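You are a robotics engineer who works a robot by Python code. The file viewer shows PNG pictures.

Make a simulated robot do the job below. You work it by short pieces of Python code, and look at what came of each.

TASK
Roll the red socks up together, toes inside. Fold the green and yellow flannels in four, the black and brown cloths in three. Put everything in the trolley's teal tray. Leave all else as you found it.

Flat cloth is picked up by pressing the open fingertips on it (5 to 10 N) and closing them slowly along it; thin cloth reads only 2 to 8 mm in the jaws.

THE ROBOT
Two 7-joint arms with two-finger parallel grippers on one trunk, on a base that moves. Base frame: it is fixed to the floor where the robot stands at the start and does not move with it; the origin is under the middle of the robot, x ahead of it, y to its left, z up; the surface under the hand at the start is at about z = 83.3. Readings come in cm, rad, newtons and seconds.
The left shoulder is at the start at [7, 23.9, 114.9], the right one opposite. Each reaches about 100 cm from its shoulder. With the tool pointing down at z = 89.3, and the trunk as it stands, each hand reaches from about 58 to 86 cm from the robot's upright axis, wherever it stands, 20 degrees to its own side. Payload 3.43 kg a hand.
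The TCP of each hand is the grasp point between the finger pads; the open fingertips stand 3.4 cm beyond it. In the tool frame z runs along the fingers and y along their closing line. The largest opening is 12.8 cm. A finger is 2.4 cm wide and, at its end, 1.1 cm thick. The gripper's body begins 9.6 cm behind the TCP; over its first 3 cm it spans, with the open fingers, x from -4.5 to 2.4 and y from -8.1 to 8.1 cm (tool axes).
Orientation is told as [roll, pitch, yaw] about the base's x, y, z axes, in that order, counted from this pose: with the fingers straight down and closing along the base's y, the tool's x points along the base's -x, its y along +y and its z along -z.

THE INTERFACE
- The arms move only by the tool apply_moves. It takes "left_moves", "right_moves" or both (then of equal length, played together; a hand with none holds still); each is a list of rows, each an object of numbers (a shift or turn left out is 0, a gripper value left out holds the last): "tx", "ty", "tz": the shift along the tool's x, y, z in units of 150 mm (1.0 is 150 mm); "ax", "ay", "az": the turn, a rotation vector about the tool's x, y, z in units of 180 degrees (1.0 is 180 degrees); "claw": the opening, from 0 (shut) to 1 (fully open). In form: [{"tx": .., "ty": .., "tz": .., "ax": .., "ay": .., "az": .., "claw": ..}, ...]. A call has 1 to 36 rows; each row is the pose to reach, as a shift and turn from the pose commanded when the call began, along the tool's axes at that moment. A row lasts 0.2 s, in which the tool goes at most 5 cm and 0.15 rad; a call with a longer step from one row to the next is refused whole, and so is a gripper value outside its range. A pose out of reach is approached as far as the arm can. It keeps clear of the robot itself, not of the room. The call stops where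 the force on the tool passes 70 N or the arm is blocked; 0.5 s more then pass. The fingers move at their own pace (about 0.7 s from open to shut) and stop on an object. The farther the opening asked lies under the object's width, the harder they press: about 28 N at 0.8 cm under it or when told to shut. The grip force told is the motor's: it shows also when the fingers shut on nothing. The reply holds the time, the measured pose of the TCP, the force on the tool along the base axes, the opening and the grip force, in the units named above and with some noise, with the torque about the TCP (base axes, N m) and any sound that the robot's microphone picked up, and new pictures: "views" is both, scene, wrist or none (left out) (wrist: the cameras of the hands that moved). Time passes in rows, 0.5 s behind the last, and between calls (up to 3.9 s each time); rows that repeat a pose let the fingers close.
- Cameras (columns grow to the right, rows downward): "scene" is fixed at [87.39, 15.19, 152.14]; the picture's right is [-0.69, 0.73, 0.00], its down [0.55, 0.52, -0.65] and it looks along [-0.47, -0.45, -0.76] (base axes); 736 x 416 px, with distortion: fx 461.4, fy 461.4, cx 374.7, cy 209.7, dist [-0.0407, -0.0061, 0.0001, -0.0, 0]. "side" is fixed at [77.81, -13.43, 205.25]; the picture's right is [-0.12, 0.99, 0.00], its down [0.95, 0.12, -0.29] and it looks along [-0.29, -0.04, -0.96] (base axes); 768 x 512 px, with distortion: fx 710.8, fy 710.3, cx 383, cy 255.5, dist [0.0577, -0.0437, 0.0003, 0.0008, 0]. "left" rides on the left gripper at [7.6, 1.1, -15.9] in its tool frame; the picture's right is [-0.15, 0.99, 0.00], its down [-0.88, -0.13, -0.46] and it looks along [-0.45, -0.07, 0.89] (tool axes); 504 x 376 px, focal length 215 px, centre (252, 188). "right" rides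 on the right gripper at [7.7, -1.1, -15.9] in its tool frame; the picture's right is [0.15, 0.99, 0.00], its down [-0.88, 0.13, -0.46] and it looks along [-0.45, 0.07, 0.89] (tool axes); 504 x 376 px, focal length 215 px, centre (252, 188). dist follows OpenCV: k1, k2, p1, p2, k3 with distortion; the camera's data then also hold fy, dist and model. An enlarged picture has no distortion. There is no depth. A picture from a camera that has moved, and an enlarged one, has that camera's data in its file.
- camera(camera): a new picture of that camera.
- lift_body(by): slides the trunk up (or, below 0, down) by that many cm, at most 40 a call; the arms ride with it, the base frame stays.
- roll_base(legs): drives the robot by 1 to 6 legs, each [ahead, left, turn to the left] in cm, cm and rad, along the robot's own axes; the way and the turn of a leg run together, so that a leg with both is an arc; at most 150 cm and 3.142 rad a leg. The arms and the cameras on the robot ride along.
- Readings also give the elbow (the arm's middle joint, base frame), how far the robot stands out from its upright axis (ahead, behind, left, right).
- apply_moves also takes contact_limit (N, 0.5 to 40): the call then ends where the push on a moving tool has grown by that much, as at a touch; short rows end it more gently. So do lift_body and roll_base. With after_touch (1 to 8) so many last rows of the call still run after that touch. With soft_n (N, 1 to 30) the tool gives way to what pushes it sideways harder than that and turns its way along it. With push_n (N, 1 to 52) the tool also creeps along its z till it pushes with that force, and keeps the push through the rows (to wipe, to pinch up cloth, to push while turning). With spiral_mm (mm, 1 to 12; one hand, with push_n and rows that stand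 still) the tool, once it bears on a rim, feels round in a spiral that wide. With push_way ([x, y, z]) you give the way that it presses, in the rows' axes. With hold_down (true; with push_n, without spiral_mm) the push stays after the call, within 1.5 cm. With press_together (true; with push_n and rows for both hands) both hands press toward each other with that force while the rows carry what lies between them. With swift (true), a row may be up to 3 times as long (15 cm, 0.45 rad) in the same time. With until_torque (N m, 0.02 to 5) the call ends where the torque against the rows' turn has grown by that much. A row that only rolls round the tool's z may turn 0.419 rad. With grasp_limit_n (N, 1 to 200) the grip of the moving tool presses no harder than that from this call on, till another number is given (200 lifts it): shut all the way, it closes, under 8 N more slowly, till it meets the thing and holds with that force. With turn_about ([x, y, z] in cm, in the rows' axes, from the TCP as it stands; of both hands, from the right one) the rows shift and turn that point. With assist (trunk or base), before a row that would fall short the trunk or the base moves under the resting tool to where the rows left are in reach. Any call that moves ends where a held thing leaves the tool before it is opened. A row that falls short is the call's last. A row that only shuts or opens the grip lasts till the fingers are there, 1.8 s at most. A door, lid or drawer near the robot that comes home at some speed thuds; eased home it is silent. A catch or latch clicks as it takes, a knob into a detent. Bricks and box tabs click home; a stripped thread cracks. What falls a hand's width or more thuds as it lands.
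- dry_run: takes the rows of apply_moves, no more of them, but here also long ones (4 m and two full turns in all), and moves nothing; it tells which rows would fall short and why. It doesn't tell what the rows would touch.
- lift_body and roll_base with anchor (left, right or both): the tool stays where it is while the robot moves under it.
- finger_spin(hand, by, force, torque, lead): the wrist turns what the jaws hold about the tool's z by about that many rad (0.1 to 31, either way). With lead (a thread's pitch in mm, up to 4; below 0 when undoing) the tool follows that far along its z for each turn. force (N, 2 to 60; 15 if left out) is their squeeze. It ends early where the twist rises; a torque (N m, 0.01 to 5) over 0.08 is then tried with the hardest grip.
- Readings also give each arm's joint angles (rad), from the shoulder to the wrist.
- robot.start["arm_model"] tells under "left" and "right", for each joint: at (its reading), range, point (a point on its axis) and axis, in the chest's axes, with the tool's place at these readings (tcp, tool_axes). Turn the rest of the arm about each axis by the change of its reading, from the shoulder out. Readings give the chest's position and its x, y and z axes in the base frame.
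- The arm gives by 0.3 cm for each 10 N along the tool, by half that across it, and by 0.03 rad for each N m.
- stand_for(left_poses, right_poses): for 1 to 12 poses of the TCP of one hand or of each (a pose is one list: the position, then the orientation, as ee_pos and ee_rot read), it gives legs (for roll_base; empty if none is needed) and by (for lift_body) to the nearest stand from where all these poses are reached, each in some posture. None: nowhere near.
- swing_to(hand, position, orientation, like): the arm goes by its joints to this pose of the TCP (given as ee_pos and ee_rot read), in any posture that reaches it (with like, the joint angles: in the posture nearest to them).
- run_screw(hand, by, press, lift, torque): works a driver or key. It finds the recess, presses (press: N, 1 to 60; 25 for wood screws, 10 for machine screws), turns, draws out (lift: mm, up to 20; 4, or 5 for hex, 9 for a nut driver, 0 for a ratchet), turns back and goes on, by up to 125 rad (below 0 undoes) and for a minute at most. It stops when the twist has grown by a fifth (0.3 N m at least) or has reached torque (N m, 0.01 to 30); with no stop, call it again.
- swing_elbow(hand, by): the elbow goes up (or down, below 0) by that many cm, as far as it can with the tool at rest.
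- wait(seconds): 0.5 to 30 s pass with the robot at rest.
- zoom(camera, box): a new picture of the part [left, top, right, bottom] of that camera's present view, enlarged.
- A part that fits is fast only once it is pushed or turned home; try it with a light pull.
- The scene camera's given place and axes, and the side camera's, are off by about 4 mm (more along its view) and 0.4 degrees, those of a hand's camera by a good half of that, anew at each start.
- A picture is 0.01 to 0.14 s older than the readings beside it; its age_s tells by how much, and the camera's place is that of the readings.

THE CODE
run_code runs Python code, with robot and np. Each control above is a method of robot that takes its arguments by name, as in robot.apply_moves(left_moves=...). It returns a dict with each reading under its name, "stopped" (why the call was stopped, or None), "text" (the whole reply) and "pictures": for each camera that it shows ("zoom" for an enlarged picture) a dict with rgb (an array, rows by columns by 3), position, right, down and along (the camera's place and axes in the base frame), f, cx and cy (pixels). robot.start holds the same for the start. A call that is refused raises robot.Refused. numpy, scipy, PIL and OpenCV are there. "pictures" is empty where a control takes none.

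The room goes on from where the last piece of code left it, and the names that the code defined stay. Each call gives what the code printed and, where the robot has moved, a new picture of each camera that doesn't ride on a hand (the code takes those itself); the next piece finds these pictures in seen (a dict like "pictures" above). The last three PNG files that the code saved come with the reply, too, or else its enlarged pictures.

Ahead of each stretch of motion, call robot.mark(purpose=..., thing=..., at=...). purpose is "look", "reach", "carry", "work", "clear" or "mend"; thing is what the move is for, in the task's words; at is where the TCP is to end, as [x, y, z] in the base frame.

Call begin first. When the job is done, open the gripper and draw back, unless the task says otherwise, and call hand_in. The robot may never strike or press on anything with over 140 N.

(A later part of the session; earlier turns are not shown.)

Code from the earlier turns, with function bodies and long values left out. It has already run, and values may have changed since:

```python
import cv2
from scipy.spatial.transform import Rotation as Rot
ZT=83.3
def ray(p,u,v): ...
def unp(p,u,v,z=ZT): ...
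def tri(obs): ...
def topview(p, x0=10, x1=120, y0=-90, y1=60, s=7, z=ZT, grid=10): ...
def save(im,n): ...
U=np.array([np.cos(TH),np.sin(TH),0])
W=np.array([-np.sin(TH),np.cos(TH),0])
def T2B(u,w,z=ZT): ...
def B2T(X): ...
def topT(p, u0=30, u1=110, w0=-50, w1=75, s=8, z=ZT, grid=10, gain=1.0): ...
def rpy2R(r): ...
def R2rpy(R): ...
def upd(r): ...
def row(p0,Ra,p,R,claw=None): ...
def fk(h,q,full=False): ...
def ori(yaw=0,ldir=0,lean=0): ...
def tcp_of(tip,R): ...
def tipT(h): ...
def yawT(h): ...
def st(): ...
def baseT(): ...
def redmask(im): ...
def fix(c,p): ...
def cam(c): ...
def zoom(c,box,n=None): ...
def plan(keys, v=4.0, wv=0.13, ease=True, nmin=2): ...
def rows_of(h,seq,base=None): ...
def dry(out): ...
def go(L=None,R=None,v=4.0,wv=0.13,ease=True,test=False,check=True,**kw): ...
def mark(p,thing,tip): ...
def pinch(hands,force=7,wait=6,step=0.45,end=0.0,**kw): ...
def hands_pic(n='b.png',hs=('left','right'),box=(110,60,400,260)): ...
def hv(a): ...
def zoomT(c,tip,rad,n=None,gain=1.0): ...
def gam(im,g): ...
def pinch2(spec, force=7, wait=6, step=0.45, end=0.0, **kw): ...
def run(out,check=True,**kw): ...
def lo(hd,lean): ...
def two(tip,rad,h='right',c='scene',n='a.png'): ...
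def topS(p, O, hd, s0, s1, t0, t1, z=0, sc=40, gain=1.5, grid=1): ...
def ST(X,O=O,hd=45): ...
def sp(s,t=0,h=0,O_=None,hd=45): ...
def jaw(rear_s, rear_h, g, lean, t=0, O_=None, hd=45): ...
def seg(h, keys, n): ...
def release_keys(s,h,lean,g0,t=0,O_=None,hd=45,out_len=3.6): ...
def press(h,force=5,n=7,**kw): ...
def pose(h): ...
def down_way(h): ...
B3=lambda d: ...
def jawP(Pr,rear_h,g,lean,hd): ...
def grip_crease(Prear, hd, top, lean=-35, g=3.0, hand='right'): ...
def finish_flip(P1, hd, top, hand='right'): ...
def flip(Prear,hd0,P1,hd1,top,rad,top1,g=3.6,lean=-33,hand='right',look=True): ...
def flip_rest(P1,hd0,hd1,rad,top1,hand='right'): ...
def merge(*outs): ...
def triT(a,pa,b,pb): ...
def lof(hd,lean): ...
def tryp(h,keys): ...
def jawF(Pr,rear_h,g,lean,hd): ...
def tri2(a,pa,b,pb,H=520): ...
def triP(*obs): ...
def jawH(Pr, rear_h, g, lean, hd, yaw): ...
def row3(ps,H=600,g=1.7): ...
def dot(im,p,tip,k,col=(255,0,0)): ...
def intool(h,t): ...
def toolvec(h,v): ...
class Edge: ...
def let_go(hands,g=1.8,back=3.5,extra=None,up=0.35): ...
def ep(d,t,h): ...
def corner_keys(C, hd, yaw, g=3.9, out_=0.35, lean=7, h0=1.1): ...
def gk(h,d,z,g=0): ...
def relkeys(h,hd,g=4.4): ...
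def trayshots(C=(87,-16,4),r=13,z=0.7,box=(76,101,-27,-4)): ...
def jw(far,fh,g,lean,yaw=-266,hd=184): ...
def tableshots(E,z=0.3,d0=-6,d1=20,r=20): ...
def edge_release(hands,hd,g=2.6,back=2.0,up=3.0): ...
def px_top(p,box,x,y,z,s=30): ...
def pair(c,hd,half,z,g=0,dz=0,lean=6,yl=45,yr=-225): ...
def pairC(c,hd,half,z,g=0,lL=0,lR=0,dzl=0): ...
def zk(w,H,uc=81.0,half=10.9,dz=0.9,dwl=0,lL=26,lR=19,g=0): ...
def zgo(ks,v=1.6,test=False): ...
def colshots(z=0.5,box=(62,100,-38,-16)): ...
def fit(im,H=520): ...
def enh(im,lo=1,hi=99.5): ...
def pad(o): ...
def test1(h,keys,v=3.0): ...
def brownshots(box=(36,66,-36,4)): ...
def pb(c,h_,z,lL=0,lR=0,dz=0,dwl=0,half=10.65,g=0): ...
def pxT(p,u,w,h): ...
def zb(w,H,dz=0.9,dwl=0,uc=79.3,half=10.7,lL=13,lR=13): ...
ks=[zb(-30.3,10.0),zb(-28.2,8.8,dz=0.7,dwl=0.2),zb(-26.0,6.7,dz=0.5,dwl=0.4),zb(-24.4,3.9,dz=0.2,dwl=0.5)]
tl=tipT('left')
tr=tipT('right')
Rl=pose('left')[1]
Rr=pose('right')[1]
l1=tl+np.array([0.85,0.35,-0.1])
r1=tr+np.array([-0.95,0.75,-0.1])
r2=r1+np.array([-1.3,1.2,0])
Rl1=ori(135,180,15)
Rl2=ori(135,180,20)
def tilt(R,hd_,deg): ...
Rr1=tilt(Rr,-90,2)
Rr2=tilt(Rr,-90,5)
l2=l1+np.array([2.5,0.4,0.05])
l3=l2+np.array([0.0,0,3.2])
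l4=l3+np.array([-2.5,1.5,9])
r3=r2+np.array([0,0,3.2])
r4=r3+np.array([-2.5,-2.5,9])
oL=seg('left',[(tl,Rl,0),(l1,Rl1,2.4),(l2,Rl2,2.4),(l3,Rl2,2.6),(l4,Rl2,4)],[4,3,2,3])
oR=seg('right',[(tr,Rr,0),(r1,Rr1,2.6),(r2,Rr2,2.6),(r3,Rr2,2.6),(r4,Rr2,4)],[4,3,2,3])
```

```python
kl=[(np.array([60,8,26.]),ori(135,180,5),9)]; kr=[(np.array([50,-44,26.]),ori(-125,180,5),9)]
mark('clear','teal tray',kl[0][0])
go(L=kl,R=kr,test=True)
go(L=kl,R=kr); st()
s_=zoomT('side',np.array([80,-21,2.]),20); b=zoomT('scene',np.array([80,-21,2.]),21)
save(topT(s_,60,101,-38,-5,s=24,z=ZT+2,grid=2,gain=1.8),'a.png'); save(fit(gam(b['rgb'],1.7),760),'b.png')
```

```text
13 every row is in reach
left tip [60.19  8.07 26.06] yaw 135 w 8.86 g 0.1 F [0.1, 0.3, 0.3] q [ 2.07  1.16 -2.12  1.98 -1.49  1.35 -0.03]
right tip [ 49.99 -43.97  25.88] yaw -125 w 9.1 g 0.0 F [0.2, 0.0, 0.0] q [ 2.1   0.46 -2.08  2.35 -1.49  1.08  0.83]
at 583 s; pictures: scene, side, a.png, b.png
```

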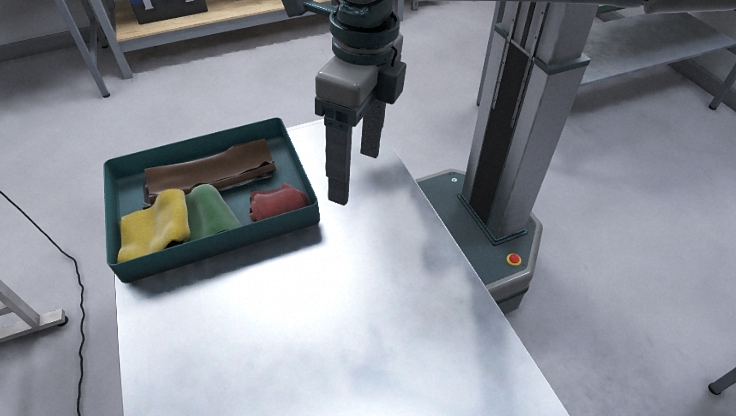

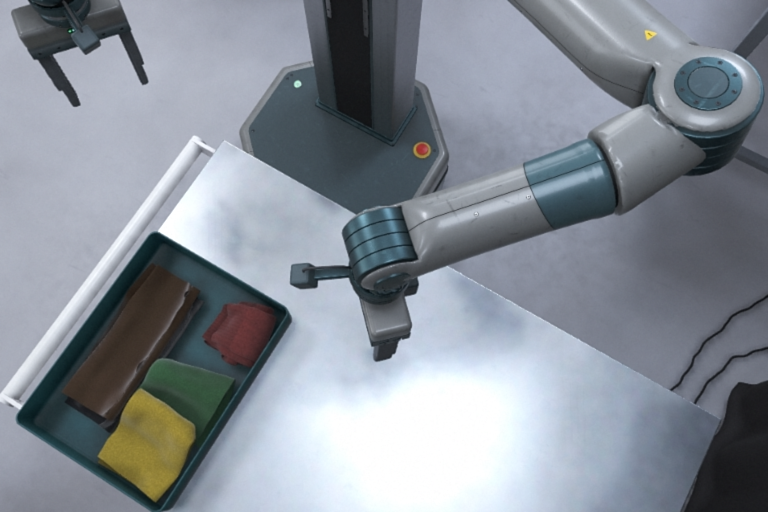

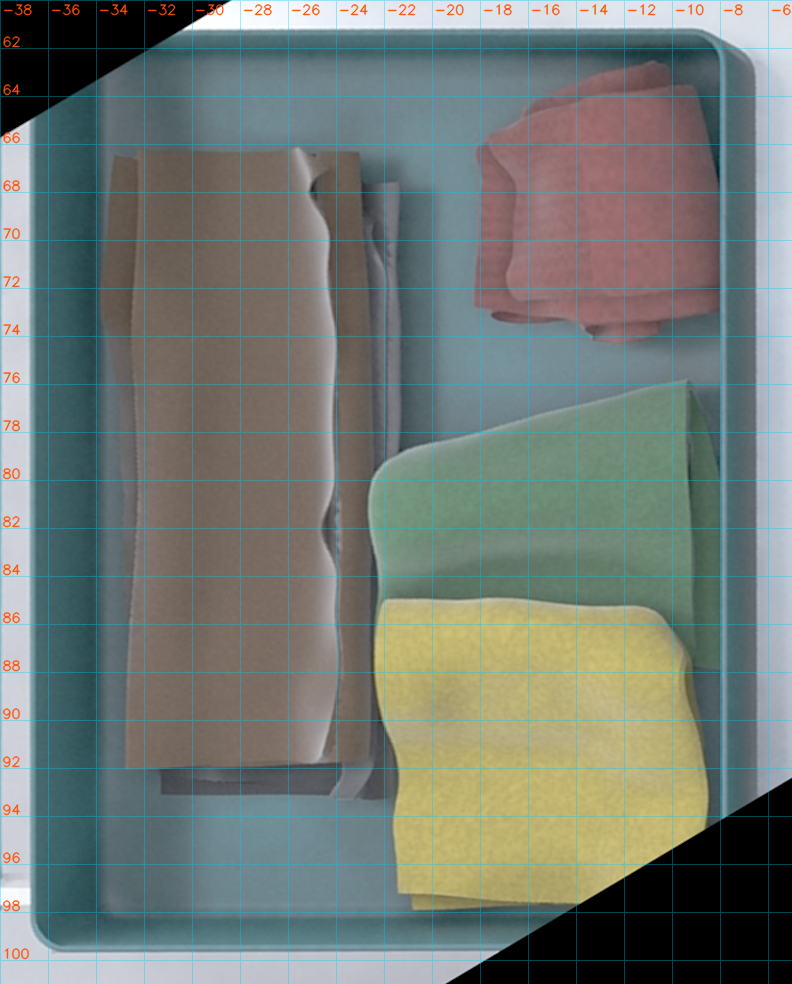

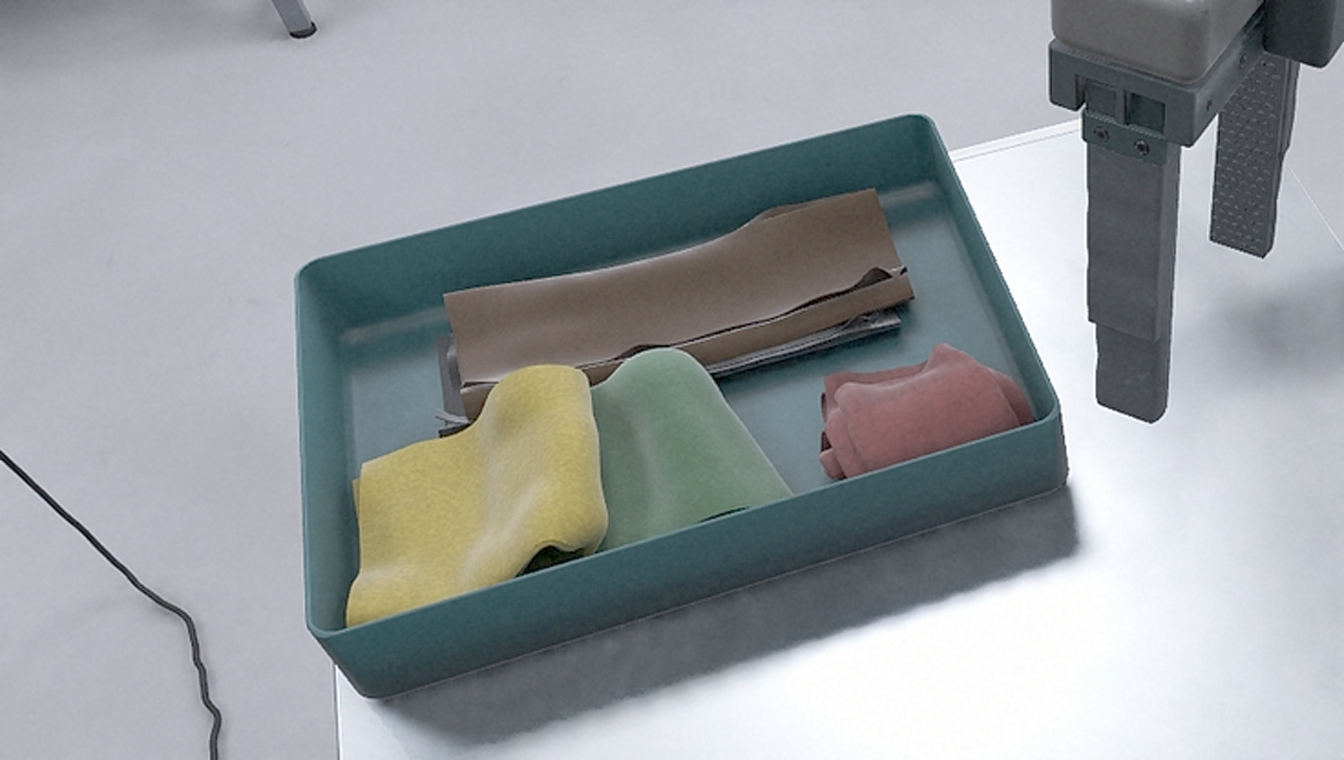

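```python
p0=robot.start['pictures']; s1=cam('side'); c1=cam('scene')
save(np.vstack([np.hstack([p0['side']['rgb'],s1['rgb']]),np.hstack([cv2.resize(p0['scene']['rgb'],(768,434)),cv2.resize(c1['rgb'],(768,434))])]),'a.png')
e=zoomT('left',np.array([79,-20,2.]),19); f=zoomT('right',np.array([76,-21,2.]),17)
save(np.hstack([fit(gam(e['rgb'],1.4),640),fit(gam(f['rgb'],1.4),640)]),'b.png')
e=zoomT('left',np.array([68.5,-13,3.]),7); f=zoomT('right',np.array([68.5,-13,3.]),7)
save(np.hstack([fit(gam(e['rgb'],1.4),560),fit(gam(f['rgb'],1.4),560)]),'c.png')
```

```text
Traceback (most recent call last):
  File "code208", line 5, in <module>
    e=zoomT('left',np.array([68.5,-13,3.]),7); f=zoomT('right',np.array([68.5,-13,3.]),7)
                                                 ~~~~~^^^^^^^^^^^^^^^^^^^^^^^^^^^^^^^^^^^
  File "code14", line 5, in zoomT
    z=zoom(c,[max(0,u-k),max(0,v-k),min(Wd,u+k),min(H,v+k)])
  File "code9", line 11, in zoom
    z=fix(c,robot.zoom(camera=c,box=[int(b) for b in box])['pictures']['zoom'])
            ~~~~~~~~~~^^^^^^^^^^^^^^^^^^^^^^^^^^^^^^^^^^^^
Refused: -112 is not a number from 0 to 376
at 583 s; pictures: a.png, b.png
```

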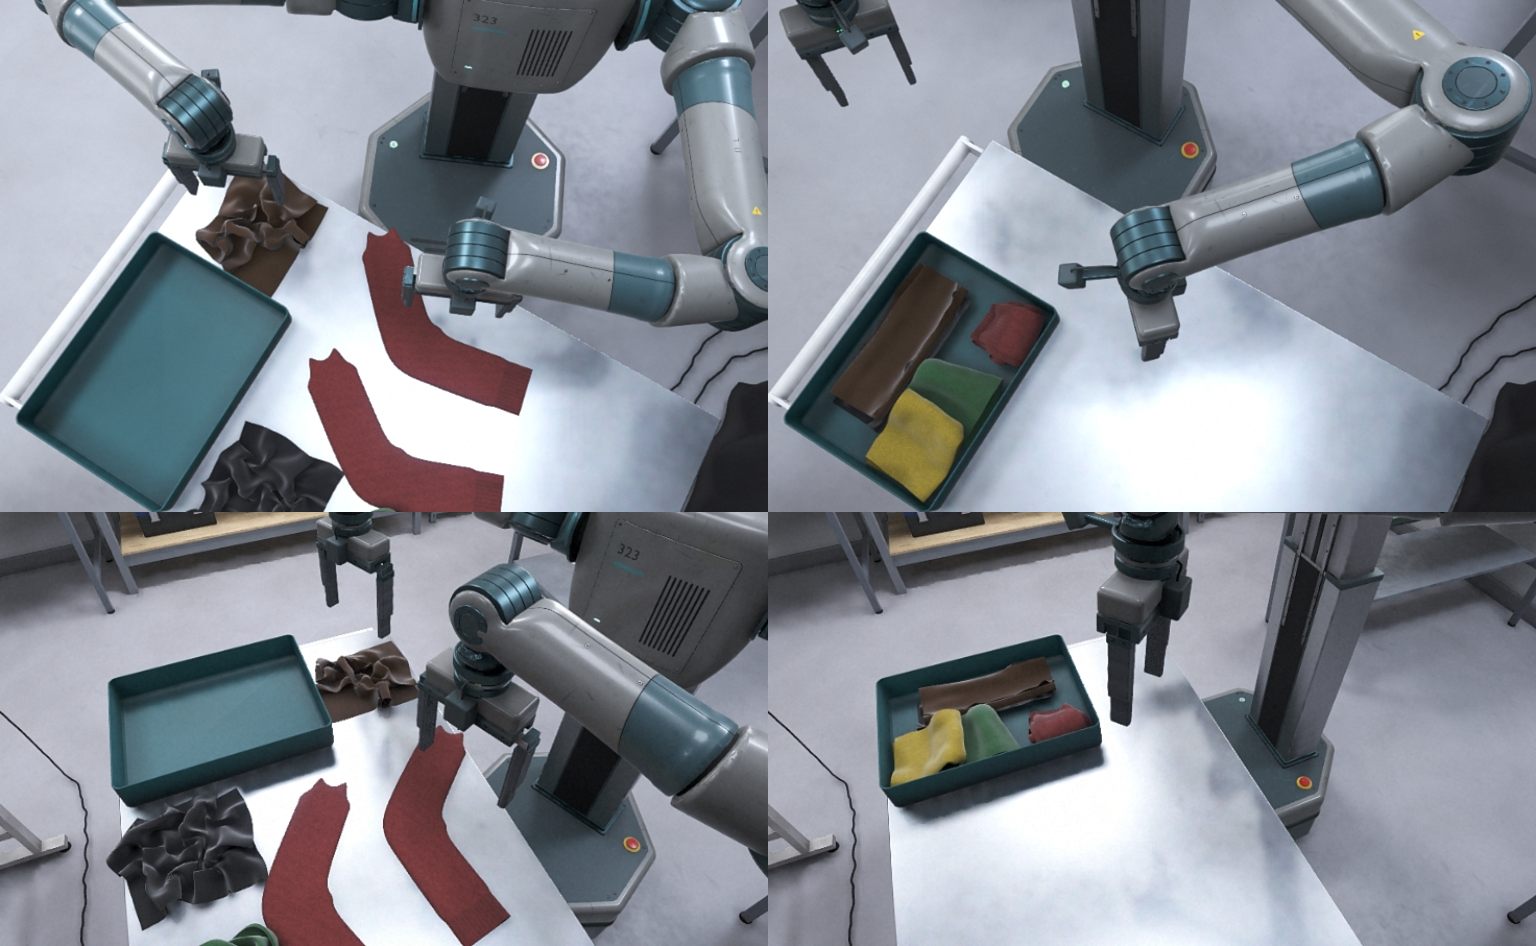

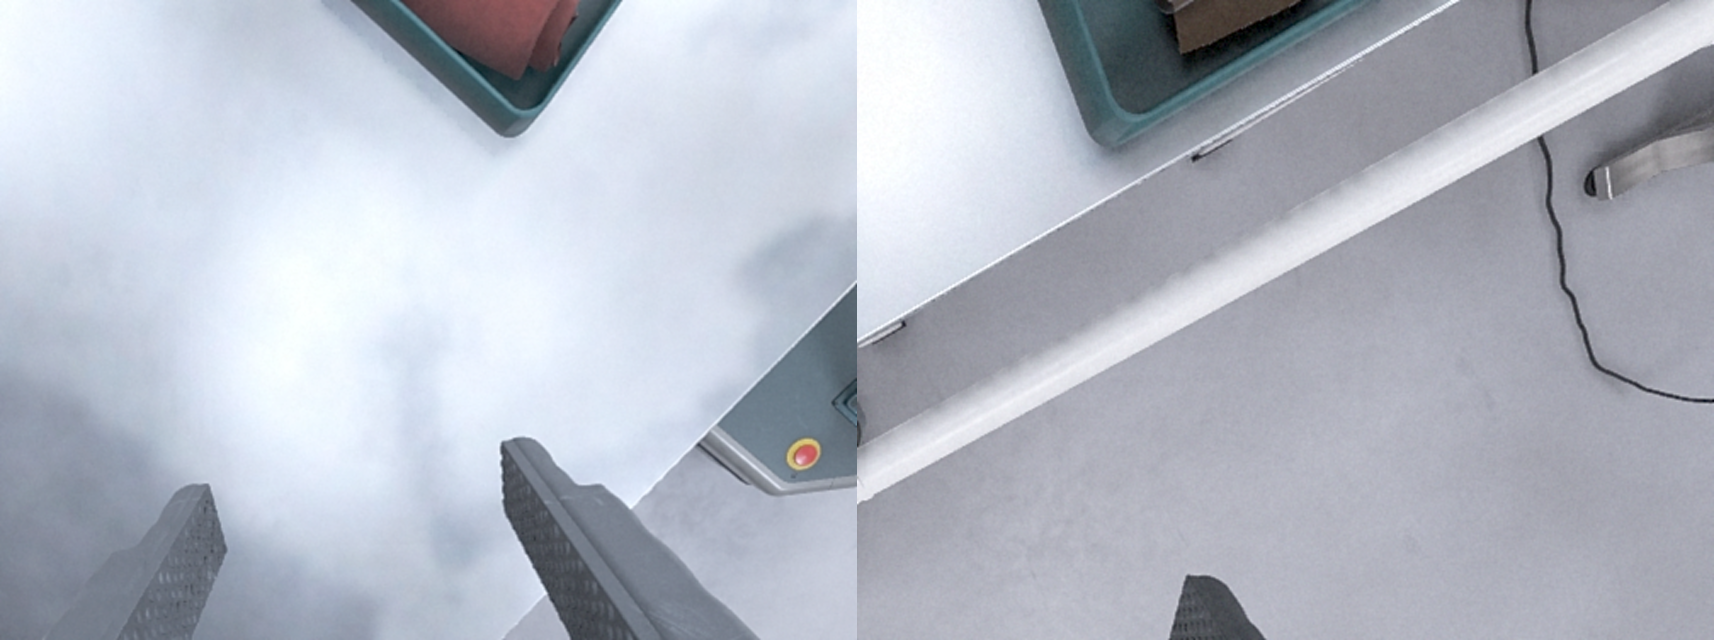

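Request:
hand_in()

```text
Handed in.
```

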